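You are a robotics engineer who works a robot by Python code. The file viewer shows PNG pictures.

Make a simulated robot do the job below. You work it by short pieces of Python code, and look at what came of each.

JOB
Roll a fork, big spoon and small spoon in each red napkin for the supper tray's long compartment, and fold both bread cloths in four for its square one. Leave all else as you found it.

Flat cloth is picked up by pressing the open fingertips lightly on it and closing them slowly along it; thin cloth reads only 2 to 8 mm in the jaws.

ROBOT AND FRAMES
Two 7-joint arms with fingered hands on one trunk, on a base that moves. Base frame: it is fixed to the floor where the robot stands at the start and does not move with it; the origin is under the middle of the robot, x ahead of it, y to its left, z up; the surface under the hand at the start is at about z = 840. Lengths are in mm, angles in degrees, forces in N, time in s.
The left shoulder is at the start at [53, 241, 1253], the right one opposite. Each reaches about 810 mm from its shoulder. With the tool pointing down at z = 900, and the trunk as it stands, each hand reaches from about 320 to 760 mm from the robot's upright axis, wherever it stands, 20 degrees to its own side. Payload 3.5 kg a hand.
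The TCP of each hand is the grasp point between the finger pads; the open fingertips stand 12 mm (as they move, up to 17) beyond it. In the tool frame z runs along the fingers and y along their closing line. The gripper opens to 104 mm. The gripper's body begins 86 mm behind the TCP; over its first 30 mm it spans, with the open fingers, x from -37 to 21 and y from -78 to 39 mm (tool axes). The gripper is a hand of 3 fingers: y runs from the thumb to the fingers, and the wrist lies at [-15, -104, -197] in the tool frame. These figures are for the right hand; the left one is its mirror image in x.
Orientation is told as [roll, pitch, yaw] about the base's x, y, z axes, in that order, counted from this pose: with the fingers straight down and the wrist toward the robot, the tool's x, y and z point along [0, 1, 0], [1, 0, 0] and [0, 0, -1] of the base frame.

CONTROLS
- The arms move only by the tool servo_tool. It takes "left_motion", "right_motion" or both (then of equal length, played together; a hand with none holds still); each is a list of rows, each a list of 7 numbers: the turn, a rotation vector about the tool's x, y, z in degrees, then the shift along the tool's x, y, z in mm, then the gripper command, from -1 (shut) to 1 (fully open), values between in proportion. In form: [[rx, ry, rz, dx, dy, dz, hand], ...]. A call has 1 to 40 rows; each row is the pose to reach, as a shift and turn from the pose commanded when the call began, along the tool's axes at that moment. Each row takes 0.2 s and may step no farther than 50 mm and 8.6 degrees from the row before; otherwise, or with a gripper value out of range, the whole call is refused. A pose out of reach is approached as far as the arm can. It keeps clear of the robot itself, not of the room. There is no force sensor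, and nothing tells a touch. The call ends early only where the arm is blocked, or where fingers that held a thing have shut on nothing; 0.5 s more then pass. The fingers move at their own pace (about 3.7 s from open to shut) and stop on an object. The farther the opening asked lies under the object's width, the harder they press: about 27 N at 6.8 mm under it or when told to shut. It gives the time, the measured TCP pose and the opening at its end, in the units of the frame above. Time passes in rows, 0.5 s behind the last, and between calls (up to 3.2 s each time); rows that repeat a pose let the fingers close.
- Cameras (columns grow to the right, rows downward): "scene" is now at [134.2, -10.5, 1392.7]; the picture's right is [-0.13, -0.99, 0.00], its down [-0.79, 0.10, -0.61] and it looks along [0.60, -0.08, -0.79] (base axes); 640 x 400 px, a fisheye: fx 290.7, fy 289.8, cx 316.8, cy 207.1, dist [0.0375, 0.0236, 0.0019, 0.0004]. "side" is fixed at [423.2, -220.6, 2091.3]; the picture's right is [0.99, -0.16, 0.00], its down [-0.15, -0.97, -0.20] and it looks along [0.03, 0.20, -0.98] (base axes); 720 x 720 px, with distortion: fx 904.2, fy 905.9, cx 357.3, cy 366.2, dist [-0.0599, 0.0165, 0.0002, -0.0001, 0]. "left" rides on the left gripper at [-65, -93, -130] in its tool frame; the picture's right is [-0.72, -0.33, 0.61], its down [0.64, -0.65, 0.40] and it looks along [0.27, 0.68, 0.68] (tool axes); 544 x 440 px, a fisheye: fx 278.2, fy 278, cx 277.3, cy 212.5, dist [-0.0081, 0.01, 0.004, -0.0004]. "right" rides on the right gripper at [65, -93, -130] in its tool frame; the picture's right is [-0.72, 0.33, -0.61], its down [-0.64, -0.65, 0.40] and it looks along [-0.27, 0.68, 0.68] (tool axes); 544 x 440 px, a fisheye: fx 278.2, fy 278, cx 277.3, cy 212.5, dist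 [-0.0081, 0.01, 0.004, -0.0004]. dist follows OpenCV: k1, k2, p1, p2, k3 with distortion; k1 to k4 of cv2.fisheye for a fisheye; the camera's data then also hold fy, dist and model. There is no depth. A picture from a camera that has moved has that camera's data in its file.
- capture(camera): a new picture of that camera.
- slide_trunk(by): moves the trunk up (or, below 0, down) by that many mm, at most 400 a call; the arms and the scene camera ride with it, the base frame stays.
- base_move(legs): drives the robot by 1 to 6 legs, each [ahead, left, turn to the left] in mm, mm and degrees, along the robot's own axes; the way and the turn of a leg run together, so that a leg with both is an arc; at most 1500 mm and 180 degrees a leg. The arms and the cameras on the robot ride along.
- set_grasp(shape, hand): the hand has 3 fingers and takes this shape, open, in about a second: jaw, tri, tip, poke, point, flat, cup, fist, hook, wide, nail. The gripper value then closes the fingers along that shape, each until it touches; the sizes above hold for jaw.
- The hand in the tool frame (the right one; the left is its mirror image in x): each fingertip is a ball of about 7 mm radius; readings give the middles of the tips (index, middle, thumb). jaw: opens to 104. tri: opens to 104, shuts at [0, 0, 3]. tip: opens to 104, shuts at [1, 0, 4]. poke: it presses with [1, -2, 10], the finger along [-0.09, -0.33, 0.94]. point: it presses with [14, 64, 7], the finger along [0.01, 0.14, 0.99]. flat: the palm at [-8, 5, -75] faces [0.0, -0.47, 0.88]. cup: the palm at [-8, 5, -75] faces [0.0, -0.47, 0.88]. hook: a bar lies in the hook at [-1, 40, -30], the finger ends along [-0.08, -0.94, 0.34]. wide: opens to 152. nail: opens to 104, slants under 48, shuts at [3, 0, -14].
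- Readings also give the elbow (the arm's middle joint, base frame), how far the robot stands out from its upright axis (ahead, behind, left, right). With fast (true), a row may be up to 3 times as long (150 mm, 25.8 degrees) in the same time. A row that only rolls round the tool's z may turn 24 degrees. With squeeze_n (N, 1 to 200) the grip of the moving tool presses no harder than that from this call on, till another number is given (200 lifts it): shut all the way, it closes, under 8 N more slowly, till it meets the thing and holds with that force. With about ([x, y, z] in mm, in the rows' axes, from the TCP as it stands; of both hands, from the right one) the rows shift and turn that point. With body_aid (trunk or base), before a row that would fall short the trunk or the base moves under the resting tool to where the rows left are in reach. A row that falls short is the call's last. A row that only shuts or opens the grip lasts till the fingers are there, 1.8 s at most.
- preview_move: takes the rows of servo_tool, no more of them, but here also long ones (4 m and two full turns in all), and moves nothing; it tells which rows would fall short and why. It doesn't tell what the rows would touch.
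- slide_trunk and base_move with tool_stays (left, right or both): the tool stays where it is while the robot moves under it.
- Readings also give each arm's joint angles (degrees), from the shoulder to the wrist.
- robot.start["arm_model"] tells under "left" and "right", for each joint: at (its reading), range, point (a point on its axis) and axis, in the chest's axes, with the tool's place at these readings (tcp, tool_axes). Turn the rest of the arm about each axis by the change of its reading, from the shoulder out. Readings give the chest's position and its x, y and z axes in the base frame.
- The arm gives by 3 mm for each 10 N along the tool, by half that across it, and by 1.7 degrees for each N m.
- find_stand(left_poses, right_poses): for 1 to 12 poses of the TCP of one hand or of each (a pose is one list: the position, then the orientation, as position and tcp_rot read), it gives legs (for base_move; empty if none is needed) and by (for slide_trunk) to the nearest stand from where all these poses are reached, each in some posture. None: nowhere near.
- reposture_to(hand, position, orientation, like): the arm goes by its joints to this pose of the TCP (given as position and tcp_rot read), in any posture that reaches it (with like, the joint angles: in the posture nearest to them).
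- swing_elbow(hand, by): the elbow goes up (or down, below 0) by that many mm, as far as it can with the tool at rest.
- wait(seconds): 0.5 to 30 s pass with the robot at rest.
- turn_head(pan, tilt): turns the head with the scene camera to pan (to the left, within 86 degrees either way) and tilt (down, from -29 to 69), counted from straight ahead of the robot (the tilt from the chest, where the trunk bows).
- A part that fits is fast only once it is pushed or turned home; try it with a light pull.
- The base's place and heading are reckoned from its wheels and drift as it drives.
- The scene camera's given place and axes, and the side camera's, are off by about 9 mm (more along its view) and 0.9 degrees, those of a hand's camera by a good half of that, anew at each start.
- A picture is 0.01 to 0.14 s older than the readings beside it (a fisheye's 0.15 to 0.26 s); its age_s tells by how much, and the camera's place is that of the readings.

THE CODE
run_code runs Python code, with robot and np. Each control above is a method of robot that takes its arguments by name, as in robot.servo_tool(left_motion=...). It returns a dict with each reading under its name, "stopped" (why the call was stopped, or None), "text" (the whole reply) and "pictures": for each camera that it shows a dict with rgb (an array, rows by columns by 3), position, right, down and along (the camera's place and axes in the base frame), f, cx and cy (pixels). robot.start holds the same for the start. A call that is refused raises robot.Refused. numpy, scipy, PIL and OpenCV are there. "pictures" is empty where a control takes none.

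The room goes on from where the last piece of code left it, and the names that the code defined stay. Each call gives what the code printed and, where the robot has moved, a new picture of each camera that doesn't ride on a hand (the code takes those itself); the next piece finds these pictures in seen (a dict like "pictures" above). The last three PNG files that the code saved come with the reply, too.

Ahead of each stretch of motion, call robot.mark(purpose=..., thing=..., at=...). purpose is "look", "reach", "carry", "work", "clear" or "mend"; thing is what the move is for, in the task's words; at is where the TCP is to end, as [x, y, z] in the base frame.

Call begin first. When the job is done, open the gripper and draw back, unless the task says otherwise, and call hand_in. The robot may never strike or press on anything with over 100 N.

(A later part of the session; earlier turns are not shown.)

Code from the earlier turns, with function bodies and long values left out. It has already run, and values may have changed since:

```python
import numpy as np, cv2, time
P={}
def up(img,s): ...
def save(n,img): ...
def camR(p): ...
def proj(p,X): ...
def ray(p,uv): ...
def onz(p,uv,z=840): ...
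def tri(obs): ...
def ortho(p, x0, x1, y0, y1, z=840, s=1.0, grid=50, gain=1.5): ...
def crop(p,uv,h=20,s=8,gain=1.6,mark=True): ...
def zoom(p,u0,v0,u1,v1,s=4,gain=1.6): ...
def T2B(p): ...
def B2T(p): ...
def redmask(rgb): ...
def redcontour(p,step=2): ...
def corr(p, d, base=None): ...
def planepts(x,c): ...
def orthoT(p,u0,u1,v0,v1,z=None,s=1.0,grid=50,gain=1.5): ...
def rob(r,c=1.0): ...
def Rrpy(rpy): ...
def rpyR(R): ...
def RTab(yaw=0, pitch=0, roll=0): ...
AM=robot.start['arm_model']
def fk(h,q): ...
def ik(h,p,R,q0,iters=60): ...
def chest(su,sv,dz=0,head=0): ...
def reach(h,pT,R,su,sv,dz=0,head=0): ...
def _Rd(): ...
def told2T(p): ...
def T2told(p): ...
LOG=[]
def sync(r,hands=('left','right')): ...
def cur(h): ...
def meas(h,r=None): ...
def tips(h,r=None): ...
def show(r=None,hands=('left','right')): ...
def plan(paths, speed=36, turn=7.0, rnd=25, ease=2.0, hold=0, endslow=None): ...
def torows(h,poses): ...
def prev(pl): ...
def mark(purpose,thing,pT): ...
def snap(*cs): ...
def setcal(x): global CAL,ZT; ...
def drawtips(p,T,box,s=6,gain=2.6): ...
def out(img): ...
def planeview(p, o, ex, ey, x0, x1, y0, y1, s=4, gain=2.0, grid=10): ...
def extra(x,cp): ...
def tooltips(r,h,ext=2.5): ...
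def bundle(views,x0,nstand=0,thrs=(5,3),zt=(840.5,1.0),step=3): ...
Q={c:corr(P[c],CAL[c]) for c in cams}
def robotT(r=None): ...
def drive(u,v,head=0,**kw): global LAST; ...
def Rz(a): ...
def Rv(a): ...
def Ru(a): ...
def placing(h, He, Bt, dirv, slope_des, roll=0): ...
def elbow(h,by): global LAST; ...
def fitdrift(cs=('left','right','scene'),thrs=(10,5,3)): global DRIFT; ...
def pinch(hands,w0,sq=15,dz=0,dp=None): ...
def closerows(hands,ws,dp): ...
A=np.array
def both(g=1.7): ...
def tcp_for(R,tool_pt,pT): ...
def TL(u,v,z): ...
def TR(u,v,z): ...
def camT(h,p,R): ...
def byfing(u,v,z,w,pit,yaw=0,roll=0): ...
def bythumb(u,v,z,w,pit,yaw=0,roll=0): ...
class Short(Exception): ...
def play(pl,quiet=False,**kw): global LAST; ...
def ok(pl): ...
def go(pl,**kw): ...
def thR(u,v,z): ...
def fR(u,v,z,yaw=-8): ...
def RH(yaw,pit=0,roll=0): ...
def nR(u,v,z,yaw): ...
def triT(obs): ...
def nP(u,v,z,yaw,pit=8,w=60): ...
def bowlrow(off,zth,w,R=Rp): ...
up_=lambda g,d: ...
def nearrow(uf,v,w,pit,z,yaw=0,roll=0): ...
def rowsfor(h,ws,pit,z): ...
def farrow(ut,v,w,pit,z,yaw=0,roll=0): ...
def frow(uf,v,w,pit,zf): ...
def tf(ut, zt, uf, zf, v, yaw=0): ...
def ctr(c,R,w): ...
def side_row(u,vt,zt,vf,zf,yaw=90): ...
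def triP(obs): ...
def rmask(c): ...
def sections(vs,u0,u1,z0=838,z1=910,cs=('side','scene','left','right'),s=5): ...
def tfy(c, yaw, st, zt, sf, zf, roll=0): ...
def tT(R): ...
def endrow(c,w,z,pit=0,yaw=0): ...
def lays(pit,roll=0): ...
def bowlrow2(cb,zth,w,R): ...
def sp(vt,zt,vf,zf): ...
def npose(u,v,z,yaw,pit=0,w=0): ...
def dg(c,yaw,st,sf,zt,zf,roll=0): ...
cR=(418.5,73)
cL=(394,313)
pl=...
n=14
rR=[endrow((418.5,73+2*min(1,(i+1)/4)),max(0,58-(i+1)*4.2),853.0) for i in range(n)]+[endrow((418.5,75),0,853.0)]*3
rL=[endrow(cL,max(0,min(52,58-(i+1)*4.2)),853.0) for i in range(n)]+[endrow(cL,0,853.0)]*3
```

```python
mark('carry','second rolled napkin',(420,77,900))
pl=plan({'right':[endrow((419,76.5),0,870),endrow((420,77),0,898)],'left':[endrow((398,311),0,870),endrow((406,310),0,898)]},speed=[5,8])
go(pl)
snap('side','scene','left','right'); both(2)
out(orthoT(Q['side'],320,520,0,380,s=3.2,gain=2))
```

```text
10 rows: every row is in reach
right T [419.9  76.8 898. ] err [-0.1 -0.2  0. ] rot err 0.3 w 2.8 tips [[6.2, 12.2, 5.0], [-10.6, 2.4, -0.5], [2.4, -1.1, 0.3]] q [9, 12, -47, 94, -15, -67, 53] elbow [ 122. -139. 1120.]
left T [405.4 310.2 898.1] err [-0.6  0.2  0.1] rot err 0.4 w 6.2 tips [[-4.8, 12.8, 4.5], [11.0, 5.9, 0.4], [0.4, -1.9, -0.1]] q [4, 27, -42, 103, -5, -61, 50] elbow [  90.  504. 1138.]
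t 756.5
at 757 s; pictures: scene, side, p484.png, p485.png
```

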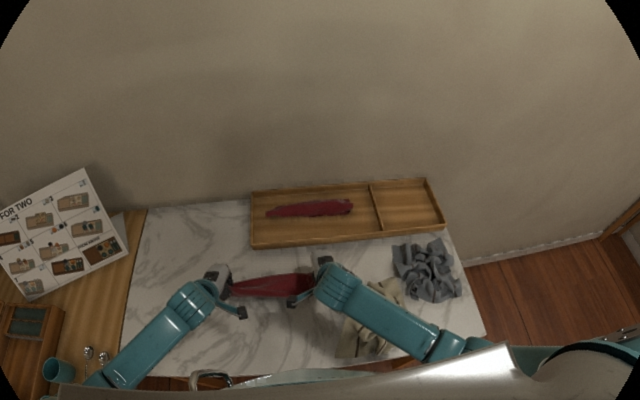

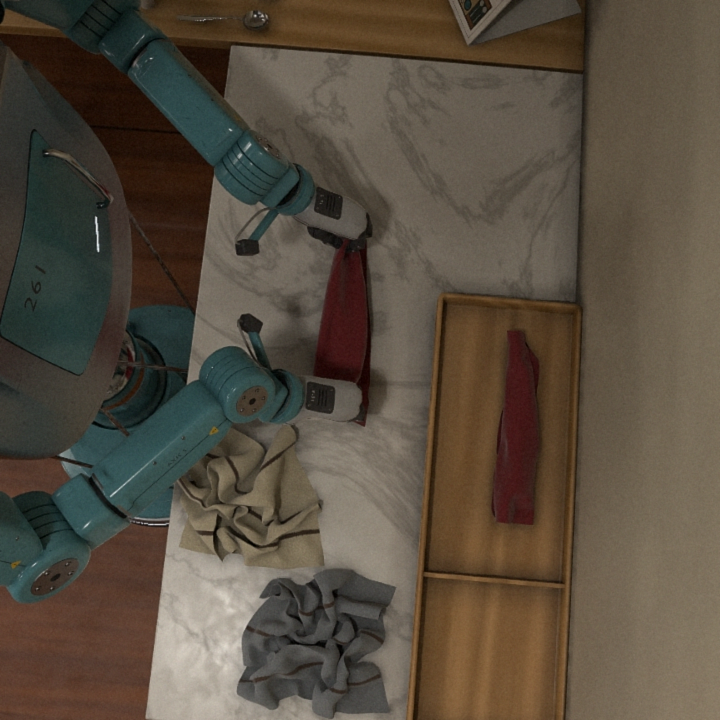

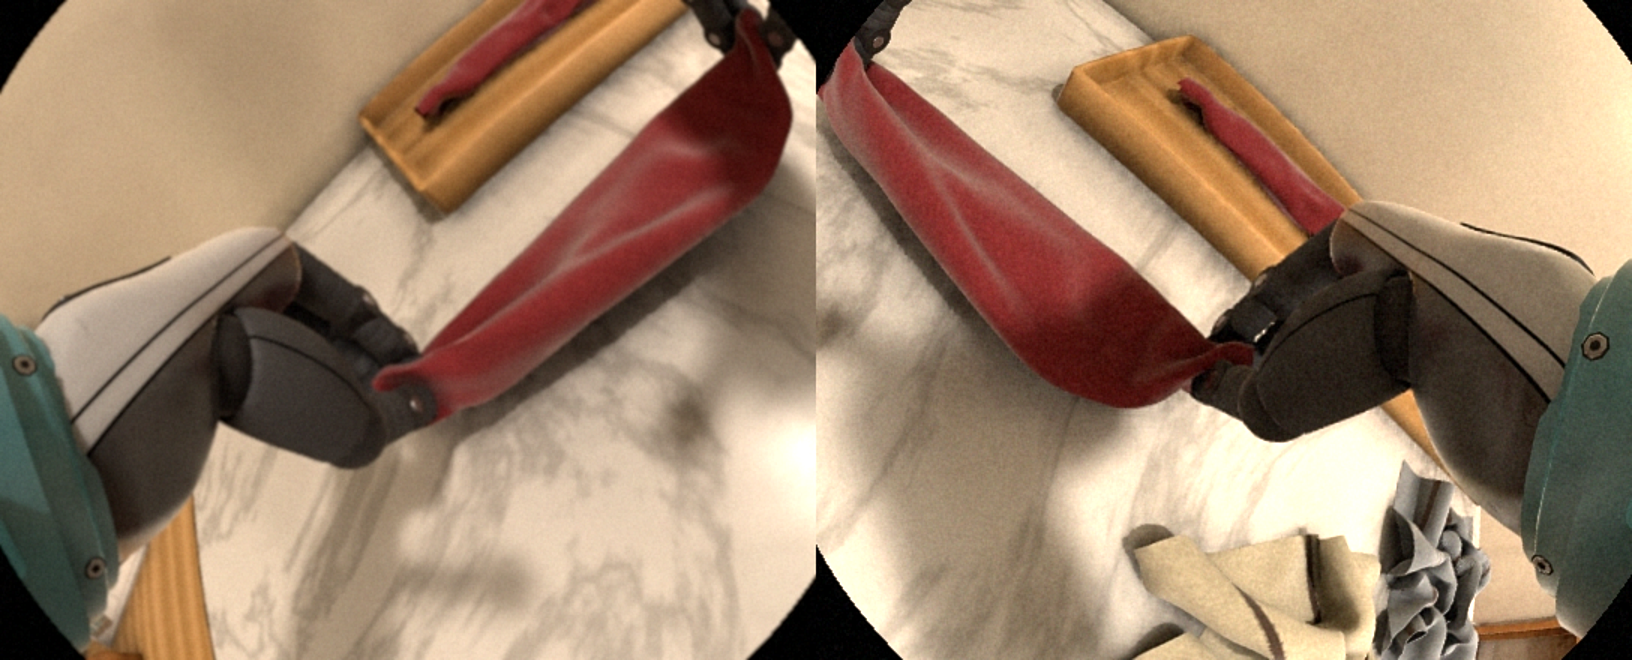

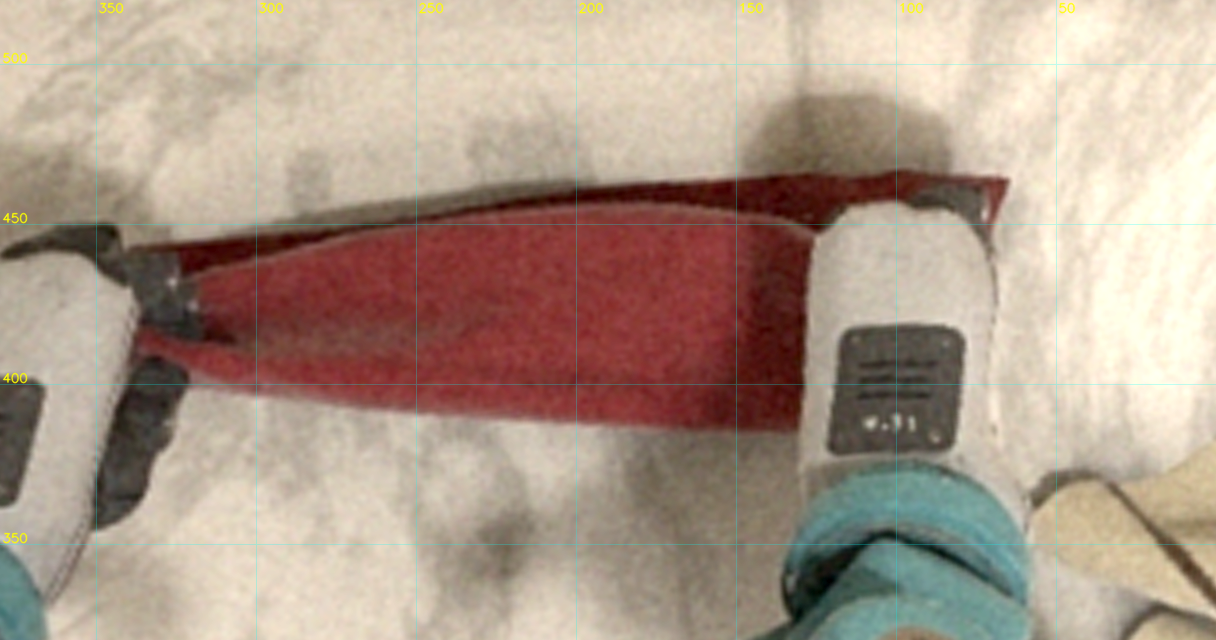

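```python
pl=plan({'right':[endrow((425,70),0,940)],'left':[endrow((425,303),0,940)]},speed=[9])
go(pl)
snap('side','scene','left','right'); both(2)
out(sections([75,100,140,190,240,290],360,510,838,965,cs=('side','scene','left','right'),s=3))
```

```text
8 rows: every row is in reach
right T [425.3  69.5 940.4] err [ 0.3 -0.5  0.4] rot err 0.3 w 2.8 tips [[6.2, 12.2, 5.0], [-10.6, 2.4, -0.5], [2.4, -1.1, 0.3]] q [10, 14, -46, 102, -11, -74, 51] elbow [ 131. -150. 1124.]
left T [424.  303.1 940.4] err [-1.   0.1  0.4] rot err 0.4 w 6.2 tips [[-4.8, 12.8, 4.5], [11.0, 5.9, 0.4], [0.4, -1.9, -0.1]] q [8, 26, -41, 108, -1, -68, 47] elbow [ 109.  502. 1141.]
t 758.6
at 759 s; pictures: scene, side, p486.png, p487.png
```

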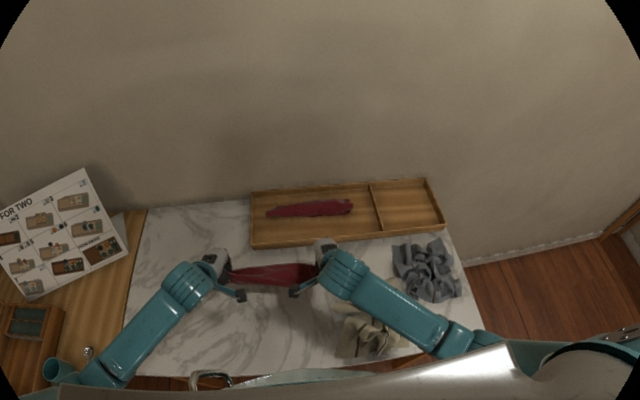

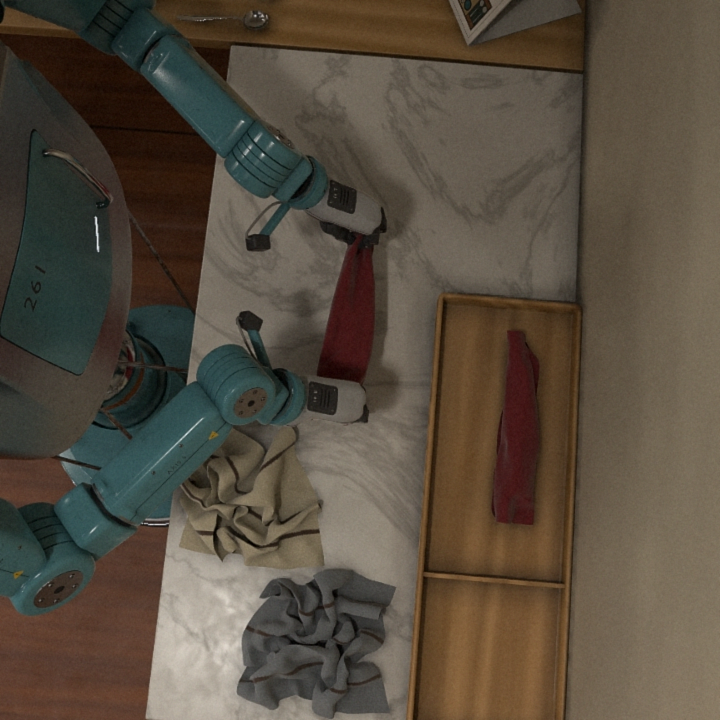

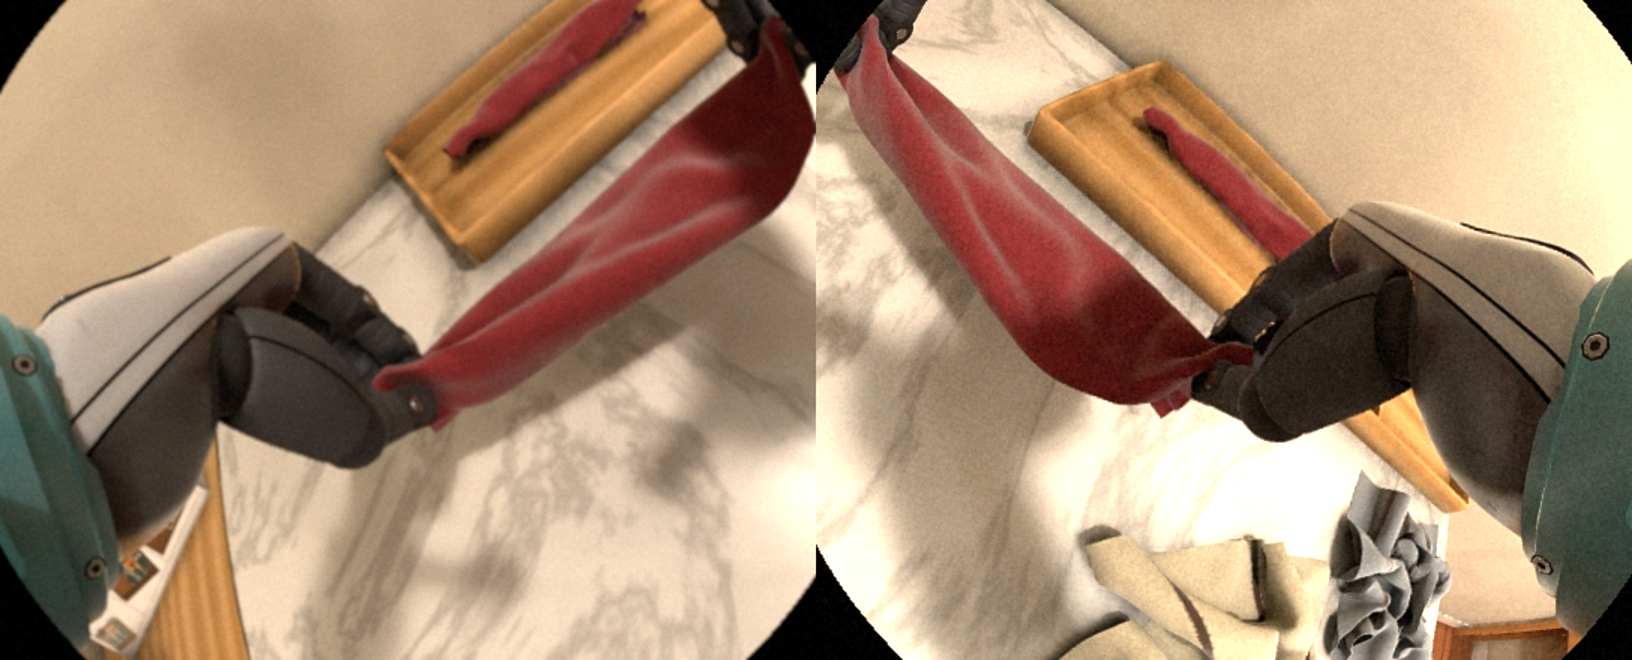

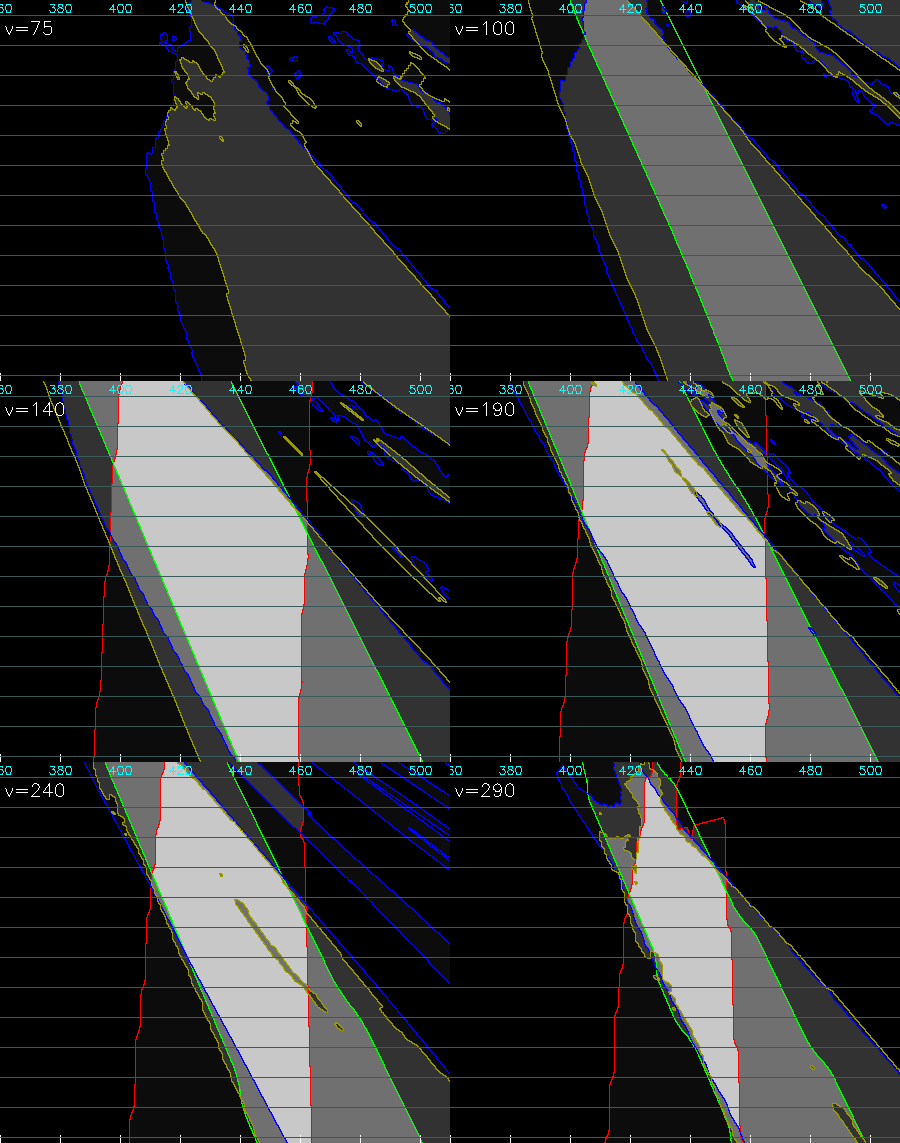

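```python
vL,vR=200,-33
mark('carry','second rolled napkin',(613,vR,864))
r=robot.slide_trunk(by=-160,tool_stays='both'); LAST=r; LOG.append(r); sync(r); show(r)
way=[(500,932,10),(540,914,20),(566,911,24),(590,900,25)]
pl=plan({'left':[endrow((u,vL),0,z,p_) for u,z,p_ in way],'right':[endrow((u,vR),0,z,p_) for u,z,p_ in way]},speed=[18,12,8,7],ease=2)
go(pl)
snap('side','scene','left','right'); both(2)
out(orthoT(Q['side'],500,760,-130,270,s=3,gain=2,z=850))
```

```text
left T [424.2 303.2 940.6] err [0. 0. 0.] rot err 0.0 w 6.2 tips [[-4.8, 12.8, 4.5], [11.0, 5.9, 0.4], [0.4, -1.9, -0.1]] q [20, 28, -35, 135, 9, -101, 44] elbow [173. 510. 997.]
right T [425.6  69.8 940.8] err [0. 0. 0.] rot err 0.0 w 2.8 tips [[6.2, 12.2, 5.0], [-10.6, 2.4, -0.5], [2.4, -1.1, 0.3]] q [22, 10, -43, 129, -7, -107, 42] elbow [ 192. -130.  974.]
t 762.0
20 rows: every row is in reach
left T [589.9 199.9 900.5] err [-0.1 -0.1  0.5] rot err 0.4 w 5.9 tips [[-6.3, 13.5, 3.1], [11.0, 5.9, 0.4], [-1.3, -1.1, 0.0]] q [62, 1, -48, 56, 32, -89, 37] elbow [ 344.  369. 1104.]
right T [590.7 -32.2 900. ] err [0.7 0.8 0. ] rot err 0.3 w 2.8 tips [[6.2, 12.2, 5.0], [-10.6, 2.4, -0.5], [2.4, -1.1, 0.3]] q [52, 13, -30, 69, 27, -95, 23] elbow [ 323. -147. 1068.]
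t 766.3
at 767 s; pictures: scene, side, p488.png, p489.png
```

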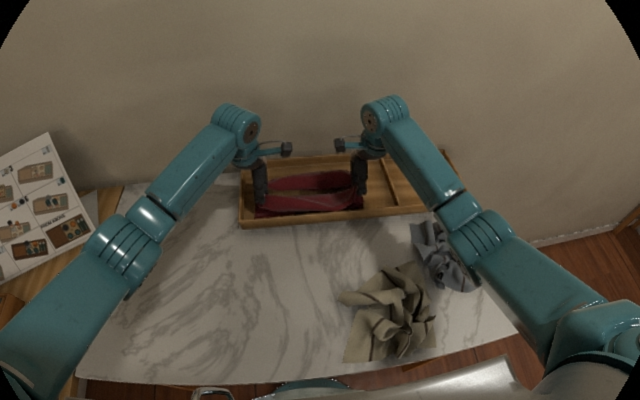

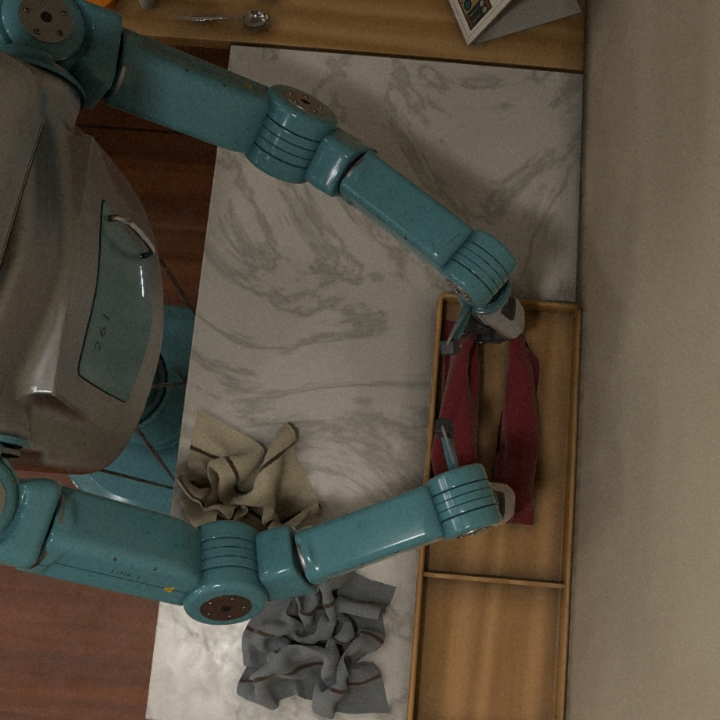

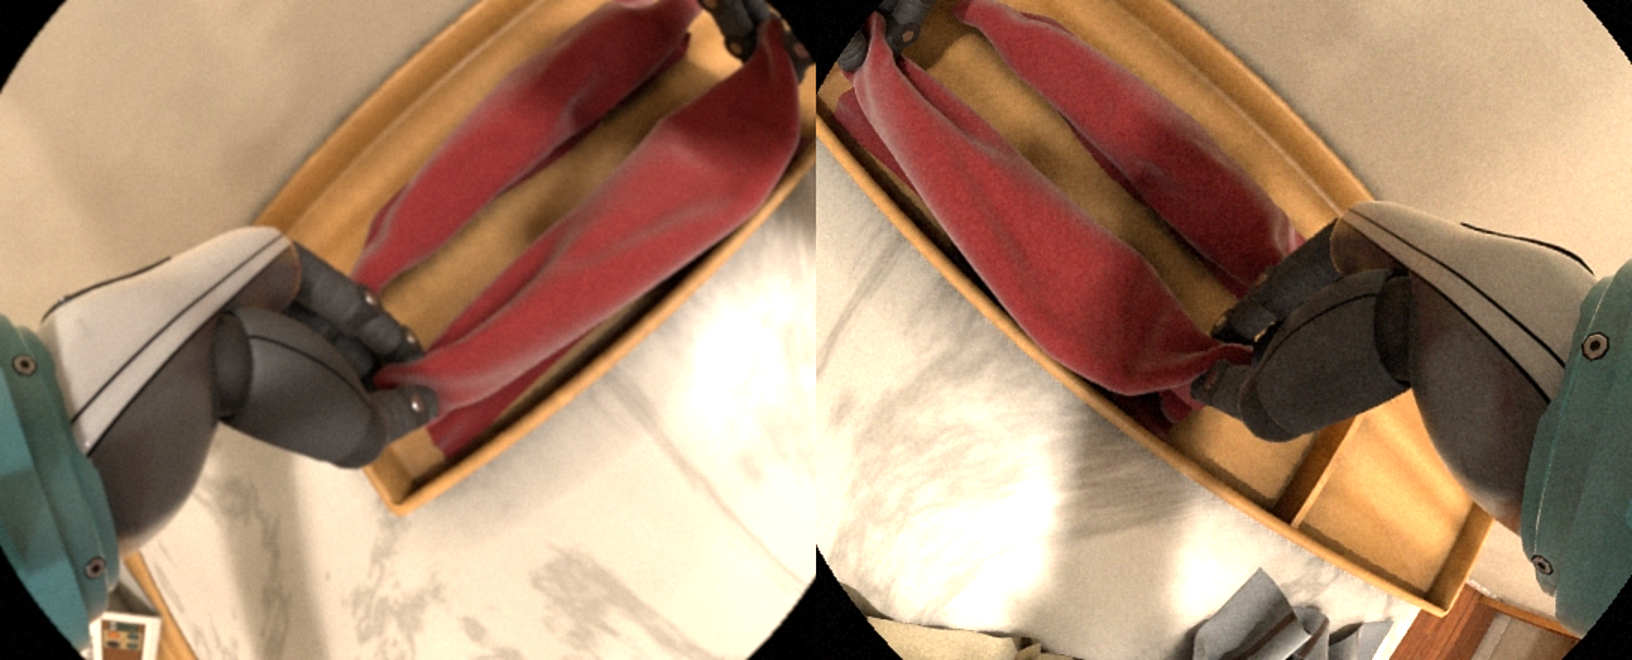

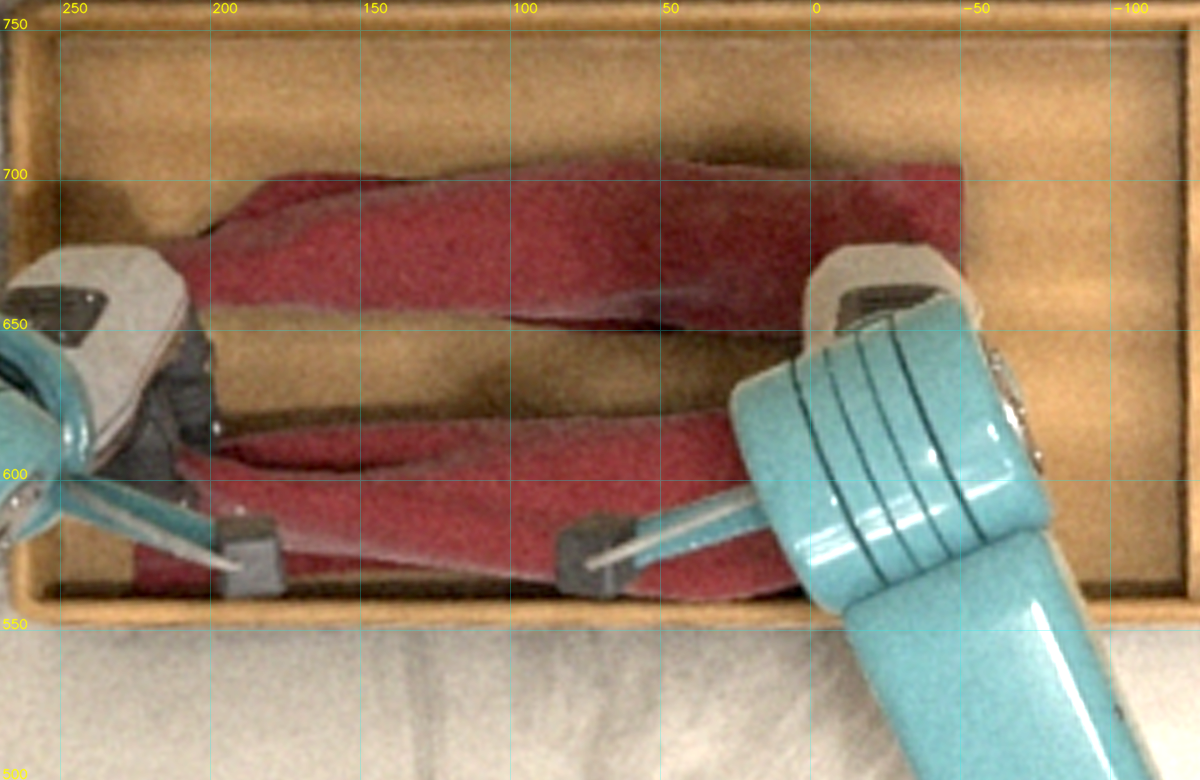

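```python
way=[(597,887,24),(601,874,20),(602,863,15)]
pl=plan({'left':[endrow((u-2*i,vL),0,z,p_) for i,(u,z,p_) in enumerate(way)],'right':[endrow((u,vR),0,z,p_) for u,z,p_ in way]},speed=[7,6,5],ease=2)
go(pl)
snap('side','scene','left','right'); both(2)
out(orthoT(Q['side'],500,760,-130,270,s=3,gain=2,z=850))
```

```text
9 rows: every row is in reach
left T [598.7 200.5 863.7] err [0.7 0.5 0.7] rot err 0.1 w 5.9 tips [[-6.3, 13.5, 3.1], [11.0, 5.9, 0.4], [-1.3, -1.1, 0.0]] q [56, 4, -51, 62, 24, -79, 41] elbow [ 326.  384. 1074.]
right T [602.6 -32.5 862.7] err [ 0.6  0.5 -0.3] rot err 0.2 w 2.8 tips [[6.2, 12.2, 5.0], [-10.6, 2.4, -0.5], [2.4, -1.1, 0.3]] q [45, 15, -32, 74, 21, -83, 25] elbow [ 298. -155. 1042.]
t 772.1
at 772 s; pictures: scene, side, p490.png, p491.png
```

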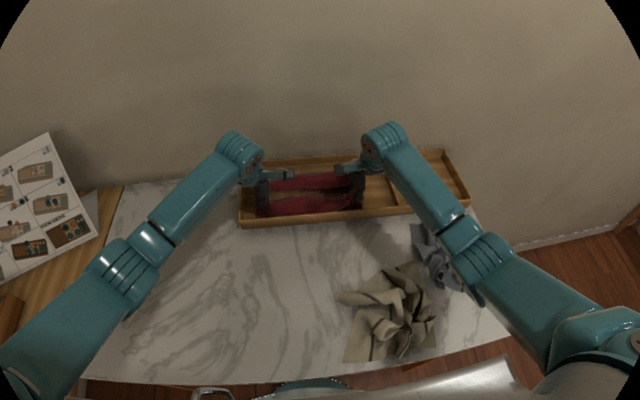

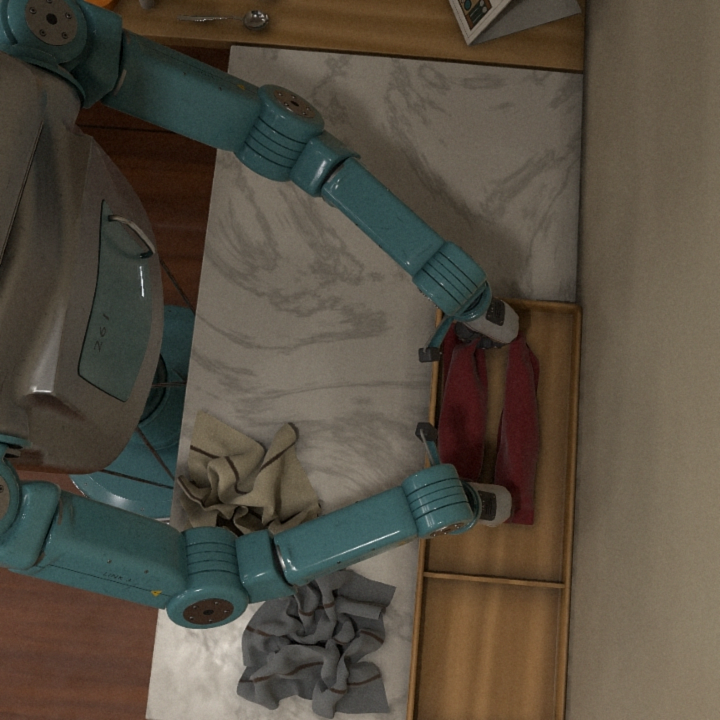

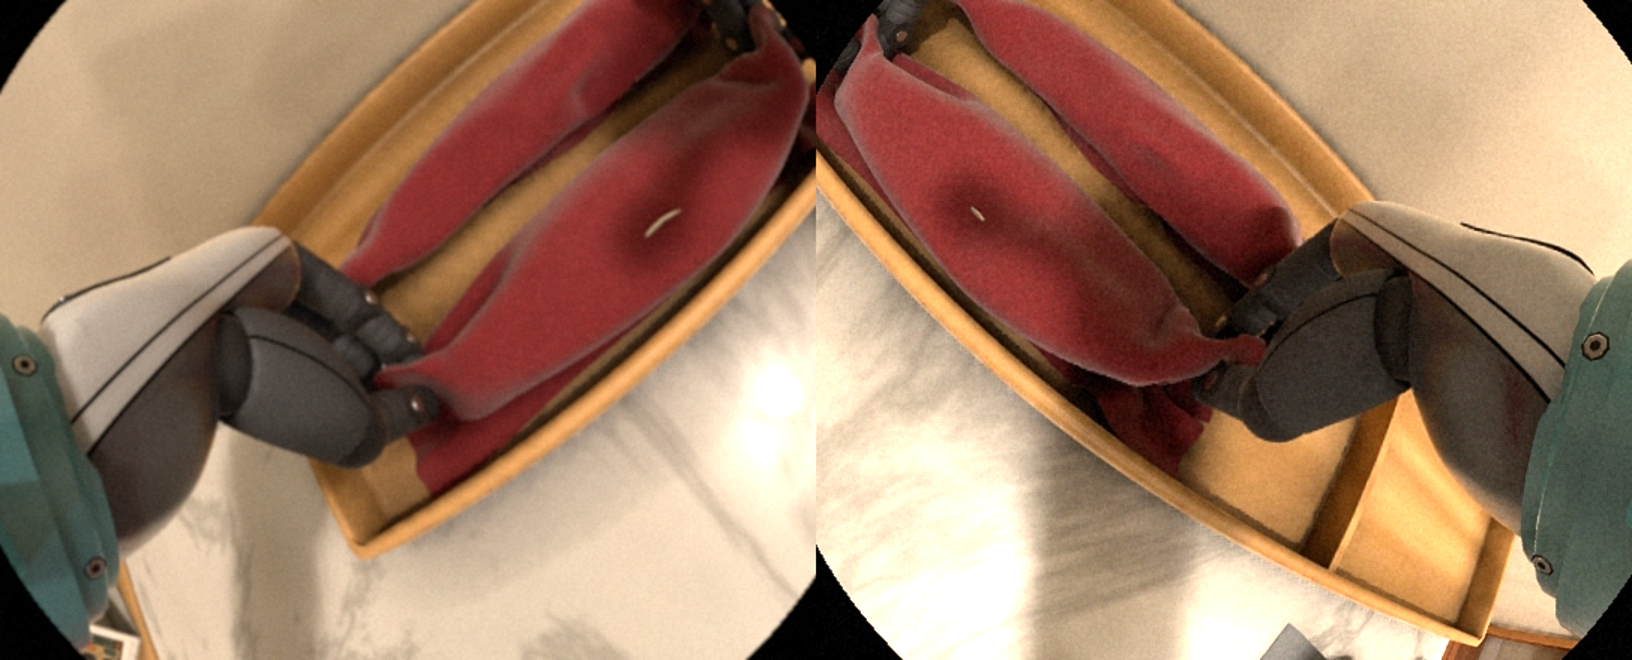

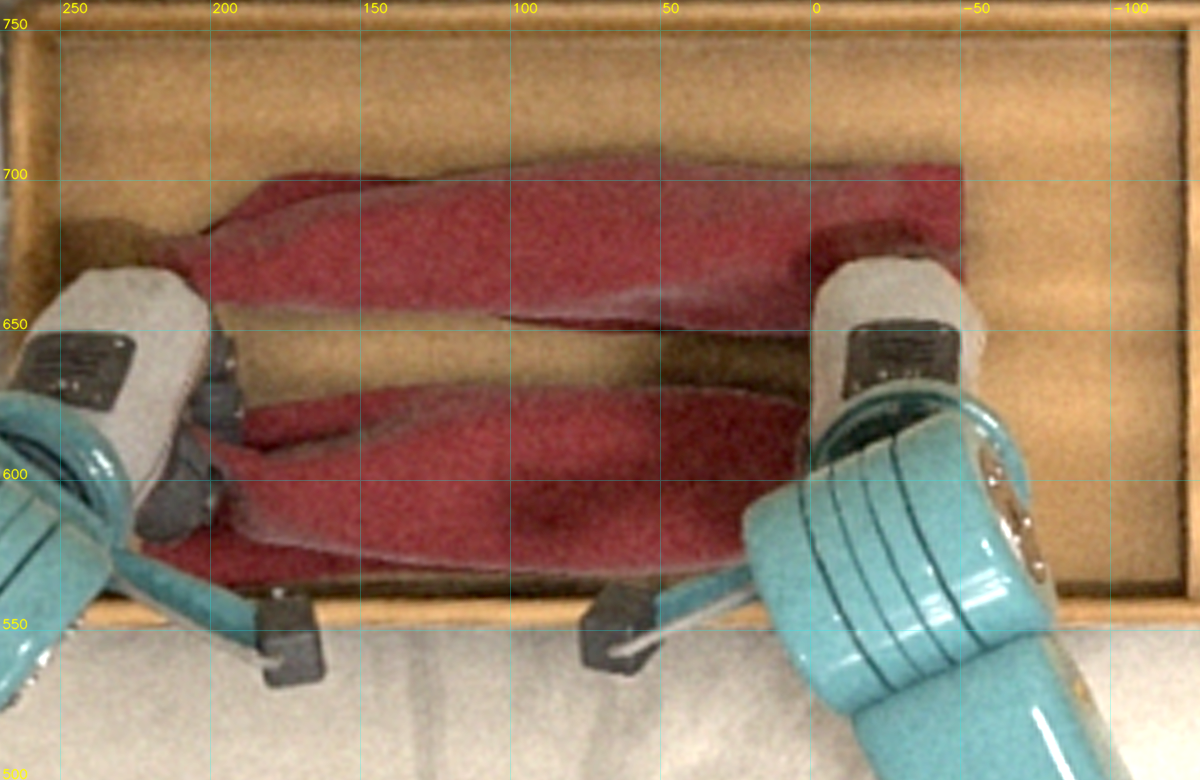

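```python
pR,RR,_=cur('right'); pL,RL,_=cur('left')
mark('clear','second rolled napkin',(540,-70,950))
pl=plan({'right':[(pR+A([0,-1,2]),RR,20),(pR+A([1,-10,26]),RR,28),((560,-75,950),RTab(0,5,0),30)],
         'left':[(pL+A([0,1,2]),RL,20),(pL+A([1,8,26]),RL,28),((560,215,950),RTab(0,5,0),30)]},speed=[4,10,22])
go(pl)
snap('side','scene','left','right'); both(2)
out(orthoT(Q['side'],500,760,-130,270,s=3,gain=2,z=850))
```

```text
12 rows: every row is in reach
right T [560.1 -74.8 949.8] err [ 0.1  0.2 -0.2] rot err 0.2 w 29.1 tips [[6.1, 21.2, 4.0], [-11.3, 22.3, 4.2], [-0.6, -21.1, 3.4]] q [37, 26, -25, 105, 23, -93, 29] elbow [ 257. -218. 1031.]
left T [560.1 215.3 950.3] err [0.1 0.3 0.3] rot err 0.1 w 28.8 tips [[-6.3, 22.1, 4.3], [10.9, 22.6, 4.1], [0.2, -22.8, 3.0]] q [52, 14, -51, 96, 21, -94, 50] elbow [ 310.  438. 1062.]
t 775.9
at 776 s; pictures: scene, side, p492.png, p493.png
```

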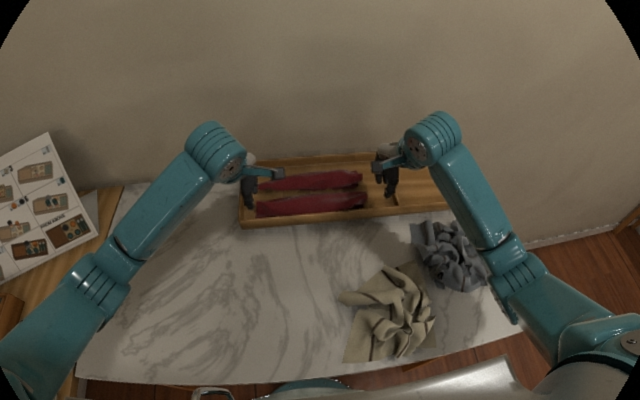

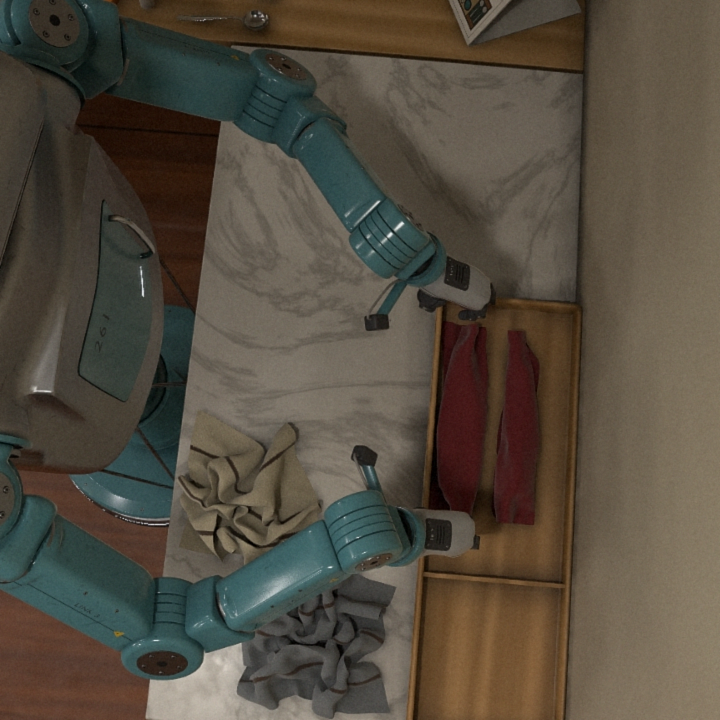

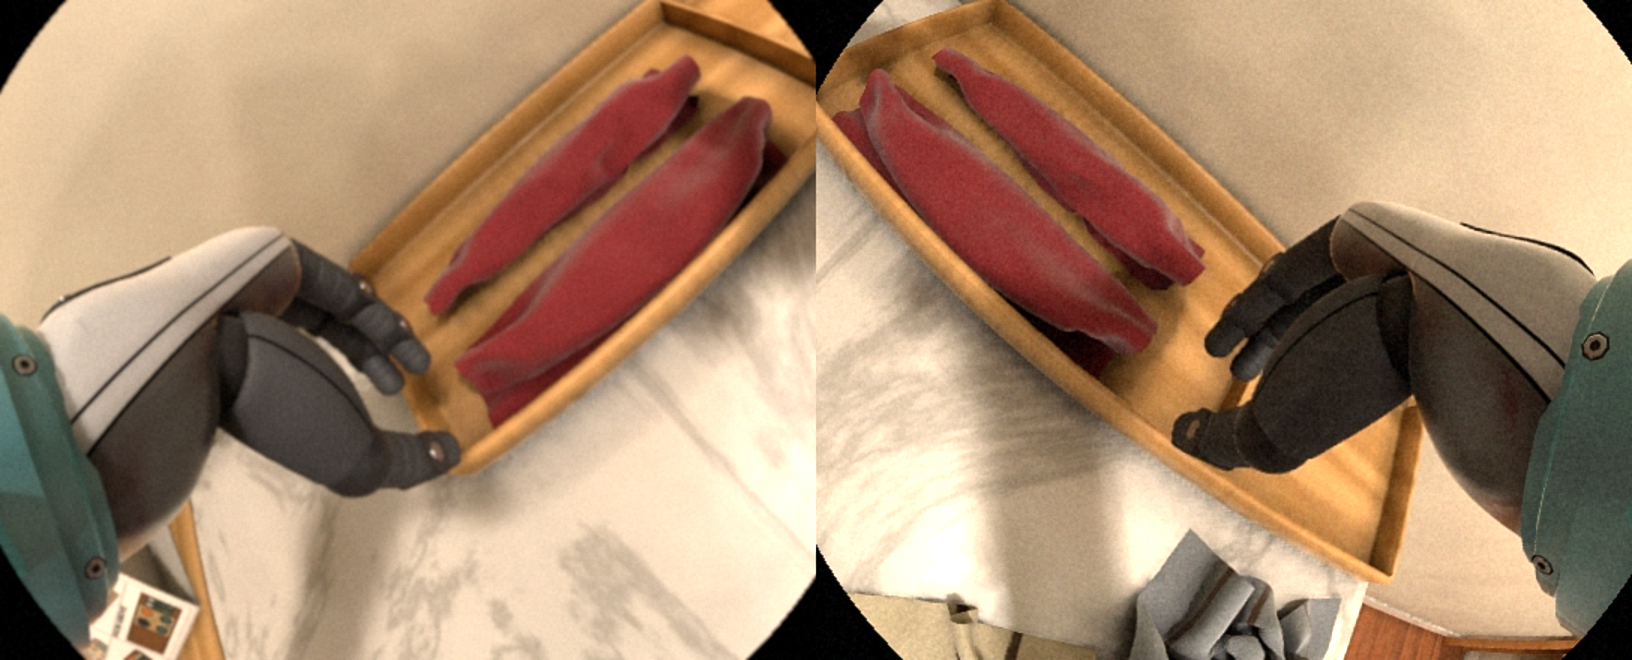

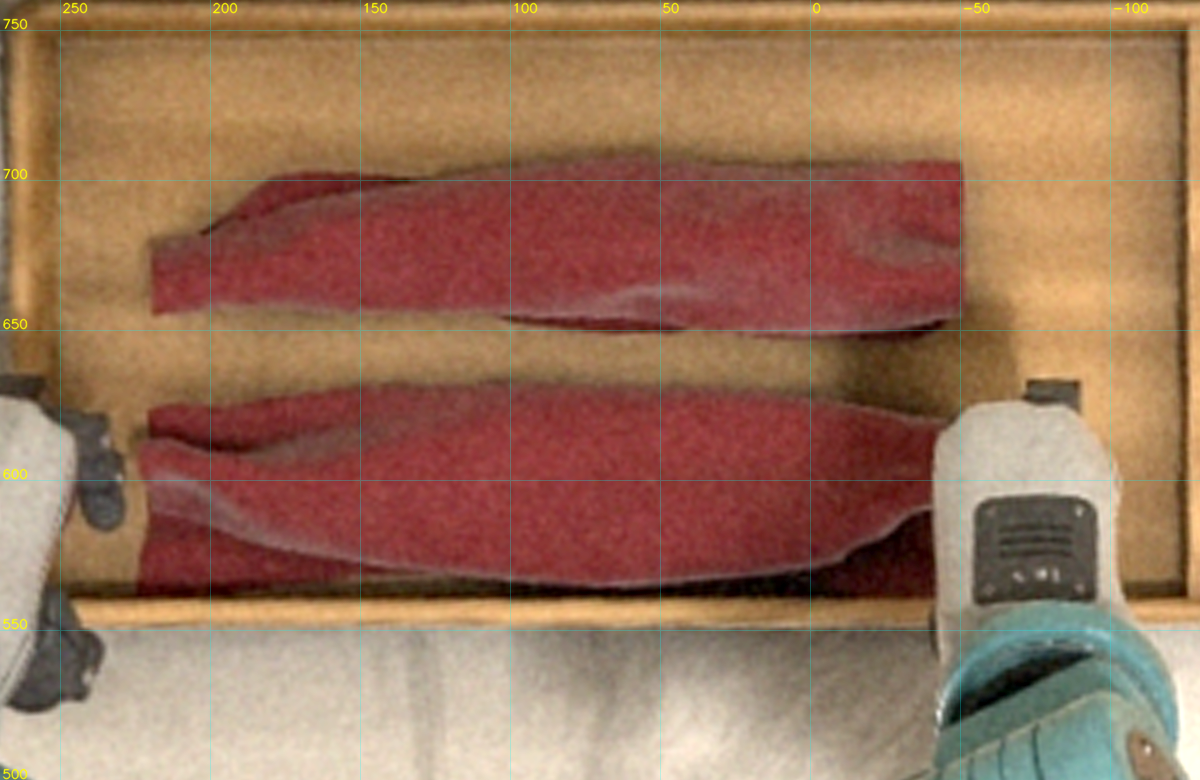

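```python
def RS(h,pit=0,roll=0): return RH(90 if h=='right' else -90,pit,roll)
tests={'nearL':('left',(250,50,851),RTab(-15,0,0)),'nearR':('right',(250,-105,851),RTab(15,0,0)),
 'hiL':('left',(350,165,1165),RTab(0,-25,0)),'hiR':('right',(350,-95,1165),RTab(0,-25,0)),
 'midL':('left',(490,165,1000),RTab(0,0,0)),'midR':('right',(490,-95,1000),RTab(0,0,0)),
 'endL':('left',(350,165,853),RTab(0,0,0)),'endR':('right',(350,-95,853),RTab(0,0,0)),
 'oppL':('left',(355,35,851),RS('left')),'oppR':('right',(455,35,851),RS('right')),
 'oppLup':('left',(400,35,1010),RS('left')),'oppRup':('right',(500,35,1010),RS('right'))}
print(list(tests))
for su,sv,dz,hd in [(30,0,160,0),(-20,0,160,0),(-20,0,90,0),(-60,0,90,0),(-60,0,160,0),(30,0,90,0)]:
    print(su,sv,dz,hd,[int(round(reach(h,A(p,float),R,su,sv,dz,hd)[0])) for h,p,R in tests.values()])
```

```text
['nearL', 'nearR', 'hiL', 'hiR', 'midL', 'midR', 'endL', 'endR', 'oppL', 'oppR', 'oppLup', 'oppRup']
30 0 160 0 [39, 35, -95, -47, 33, 35, 40, 45, 50, 26, 40, 35]
-20 0 160 0 [43, 38, -53, -15, 44, 40, 46, 48, 45, -28, 52, 27]
-20 0 90 0 [27, 22, -93, -46, 36, 31, 31, 35, 52, 27, 44, 31]
-60 0 90 0 [31, 26, -49, -10, 40, 35, 37, 42, 47, -7, 50, 22]
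-60 0 160 0 [46, 42, -16, 3, 49, 44, 53, 46, 40, -85, 47, -8]
30 0 90 0 [23, 19, -143, -82, 24, 25, 24, 29, 46, 35, 32, 38]
at 776 s; pictures: none, as the robot has not moved
```

```python
for su,dz in [(0,90),(0,160),(-40,160),(0,260)]:
    print('stand',su,'trunk',dz)
    for u,z in [(350,1160),(420,1160),(480,1160),(420,1100),(480,1050)]:
        print('  ',u,z,[[int(round(reach(h,A([u,v,z],float),RTab(0,p_,0),su,0,dz,0)[0])) for h,v in (('left',165),('right',-95))] for p_ in (0,-25,-45,-65)])
print(AM['right'] if isinstance(AM,dict) else '')
```

```text
stand 0 trunk 90
   350 1160 [[-36, 0], [-113, -61], [-92, -46], [-20, 2]]
   420 1160 [[8, 13], [-36, 0], [-38, 0], [3, 9]]
   480 1160 [[21, 19], [6, 11], [4, 9], [12, 17]]
   420 1100 [[9, 14], [-9, 4], [2, 8], [14, 19]]
   480 1050 [[25, 22], [15, 20], [19, 24], [32, 36]]
stand 0 trunk 160
   350 1160 [[-29, 1], [-67, -26], [-24, 2], [10, 16]]
   420 1160 [[9, 14], [-4, 5], [3, 9], [16, 21]]
   480 1160 [[22, 20], [11, 16], [12, 18], [24, 29]]
   420 1100 [[13, 17], [7, 13], [14, 19], [29, 34]]
   480 1050 [[31, 30], [25, 30], [32, 36], [48, 46]]
stand -40 trunk 160
   350 1160 [[3, 8], [-31, 1], [0, 6], [13, 18]]
   420 1160 [[18, 18], [7, 12], [9, 14], [21, 26]]
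   480 1160 [[27, 23], [19, 24], [20, 24], [30, 35]]
   420 1100 [[22, 22], [14, 19], [19, 24], [34, 38]]
   480 1050 [[39, 34], [32, 37], [38, 43], [52, 45]]
stand 0 trunk 260
   350 1160 [[5, 10], [5, 10], [16, 21], [33, 35]]
   420 1160 [[17, 22], [14, 19], [22, 27], [38, 41]]
   480 1160 [[30, 29], [23, 28], [30, 34], [46, 46]]
   420 1100 [[25, 30], [25, 29], [35, 40], [44, 40]]
   480 1050 [[46, 45], [44, 48], [53, 44], [33, 36]]
{'at': [61.35, 43.0, -59.8, 130.06, 37.88, -98.33, 68.96], 'range': [[-66.0, 170.0], [-23.0, 147.0], [-147.0, 147.0], [2.0, 144.0], [-164.0, 164.0], [-115.0, 115.0], [-172.0, 172.0]], 'point': [[20.0, -173.5, 0.0], [20.0, -240.5, 0.0], [78.1, -302.2, -31.7], [235.4, -428.0, -101.2], [278.4, -349.1, -75.1], [310.1, -174.5, -9.3], [347.1, -174.5, -50.1]], 'axis': [[0.0, -1.0, 0.0], [-0.4795, 0.0, -0.8775], [0.6418, -0.6819, -0.3507], [0.1135, -0.3679, 0.9229], [0.1674, 0.9227, 0.3472], [0.6909, -0.361, 0.6264], [0.6716, -0.0001, -0.7409]], 'slides': [False, False, False, False, False, False, False], 'tcp': [432.0, -159.3, -196.3], 'tool_axes': [[0.0017, 1.0, 0.0014], [0.9959, -0.0018, 0.0905], [0.0905, 0.0012, -0.9959]]}
at 776 s; pictures: none, as the robot has not moved
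```

```python
mark('reach','beige bread cloth',(380,-140,960))
drive(25,0,0)
r=robot.slide_trunk(by=140); LAST=r; LOG.append(r); sync(r); show(r)
pl=plan({'left':[(A([330,120,965.]),RTab(-10,0,0),40)],'right':[(A([370,-175,965.]),RTab(10,0,0),40)]},speed=30)
go(pl)
snap('side','scene','left','right'); both(1.7)
out(orthoT(Q['side'],190,560,-340,120,s=3,gain=1.7,z=848))
```

```text
leg [  -6.7 -144. ] -0.8
left T [555.1  62.  950.3] err [0. 0. 0.] rot err 0.0 w 28.8 tips [[-6.3, 22.1, 4.3], [10.9, 22.6, 4.1], [0.2, -22.8, 3.0]] q [52, 14, -51, 96, 21, -94, 50] elbow [ 308.  288. 1063.]
right T [ 551.5 -227.8  949.6] err [0. 0. 0.] rot err 0.0 w 29.1 tips [[6.1, 21.2, 4.0], [-11.3, 22.3, 4.2], [-0.6, -21.1, 3.4]] q [37, 26, -25, 105, 23, -93, 29] elbow [ 246. -366. 1032.]
t 777.5
robot [27.1 -5.  -0.1]
left T [ 555.4   62.3 1088.8] err [0. 0. 0.] rot err 0.0 w 28.8 tips [[-6.3, 22.1, 4.3], [10.9, 22.6, 4.1], [0.2, -22.8, 3.0]] q [43, 4, -37, 89, 9, -94, 36] elbow [ 271.  242. 1182.]
right T [ 551.8 -228.1 1088.8] err [0. 0. 0.] rot err 0.0 w 29.1 tips [[6.1, 21.2, 4.0], [-11.3, 22.3, 4.2], [-0.6, -21.1, 3.4]] q [35, 21, -22, 99, 20, -92, 24] elbow [ 235. -344. 1171.]
t 779.8
11 rows: every row is in reach
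left T [329.5 119.1 965.9] err [-0.5 -0.9  0.9] rot err 0.2 w 37.8 tips [[-6.2, 26.7, 4.3], [11.5, 27.5, 5.0], [0.4, -27.8, 2.6]] q [5, 35, -52, 129, -5, -78, 52] elbow [  87.  392. 1136.]
right T [ 369.7 -175.   965.7] err [-0.3  0.   0.7] rot err 0.3 w 38.4 tips [[5.8, 27.4, 3.3], [-10.9, 26.9, 4.1], [0.8, -26.5, 2.8]] q [-5, 28, -29, 126, 3, -72, 30] elbow [  50. -376. 1121.]
t 782.4
at 782 s; pictures: scene, side, p494.png, p495.png
```

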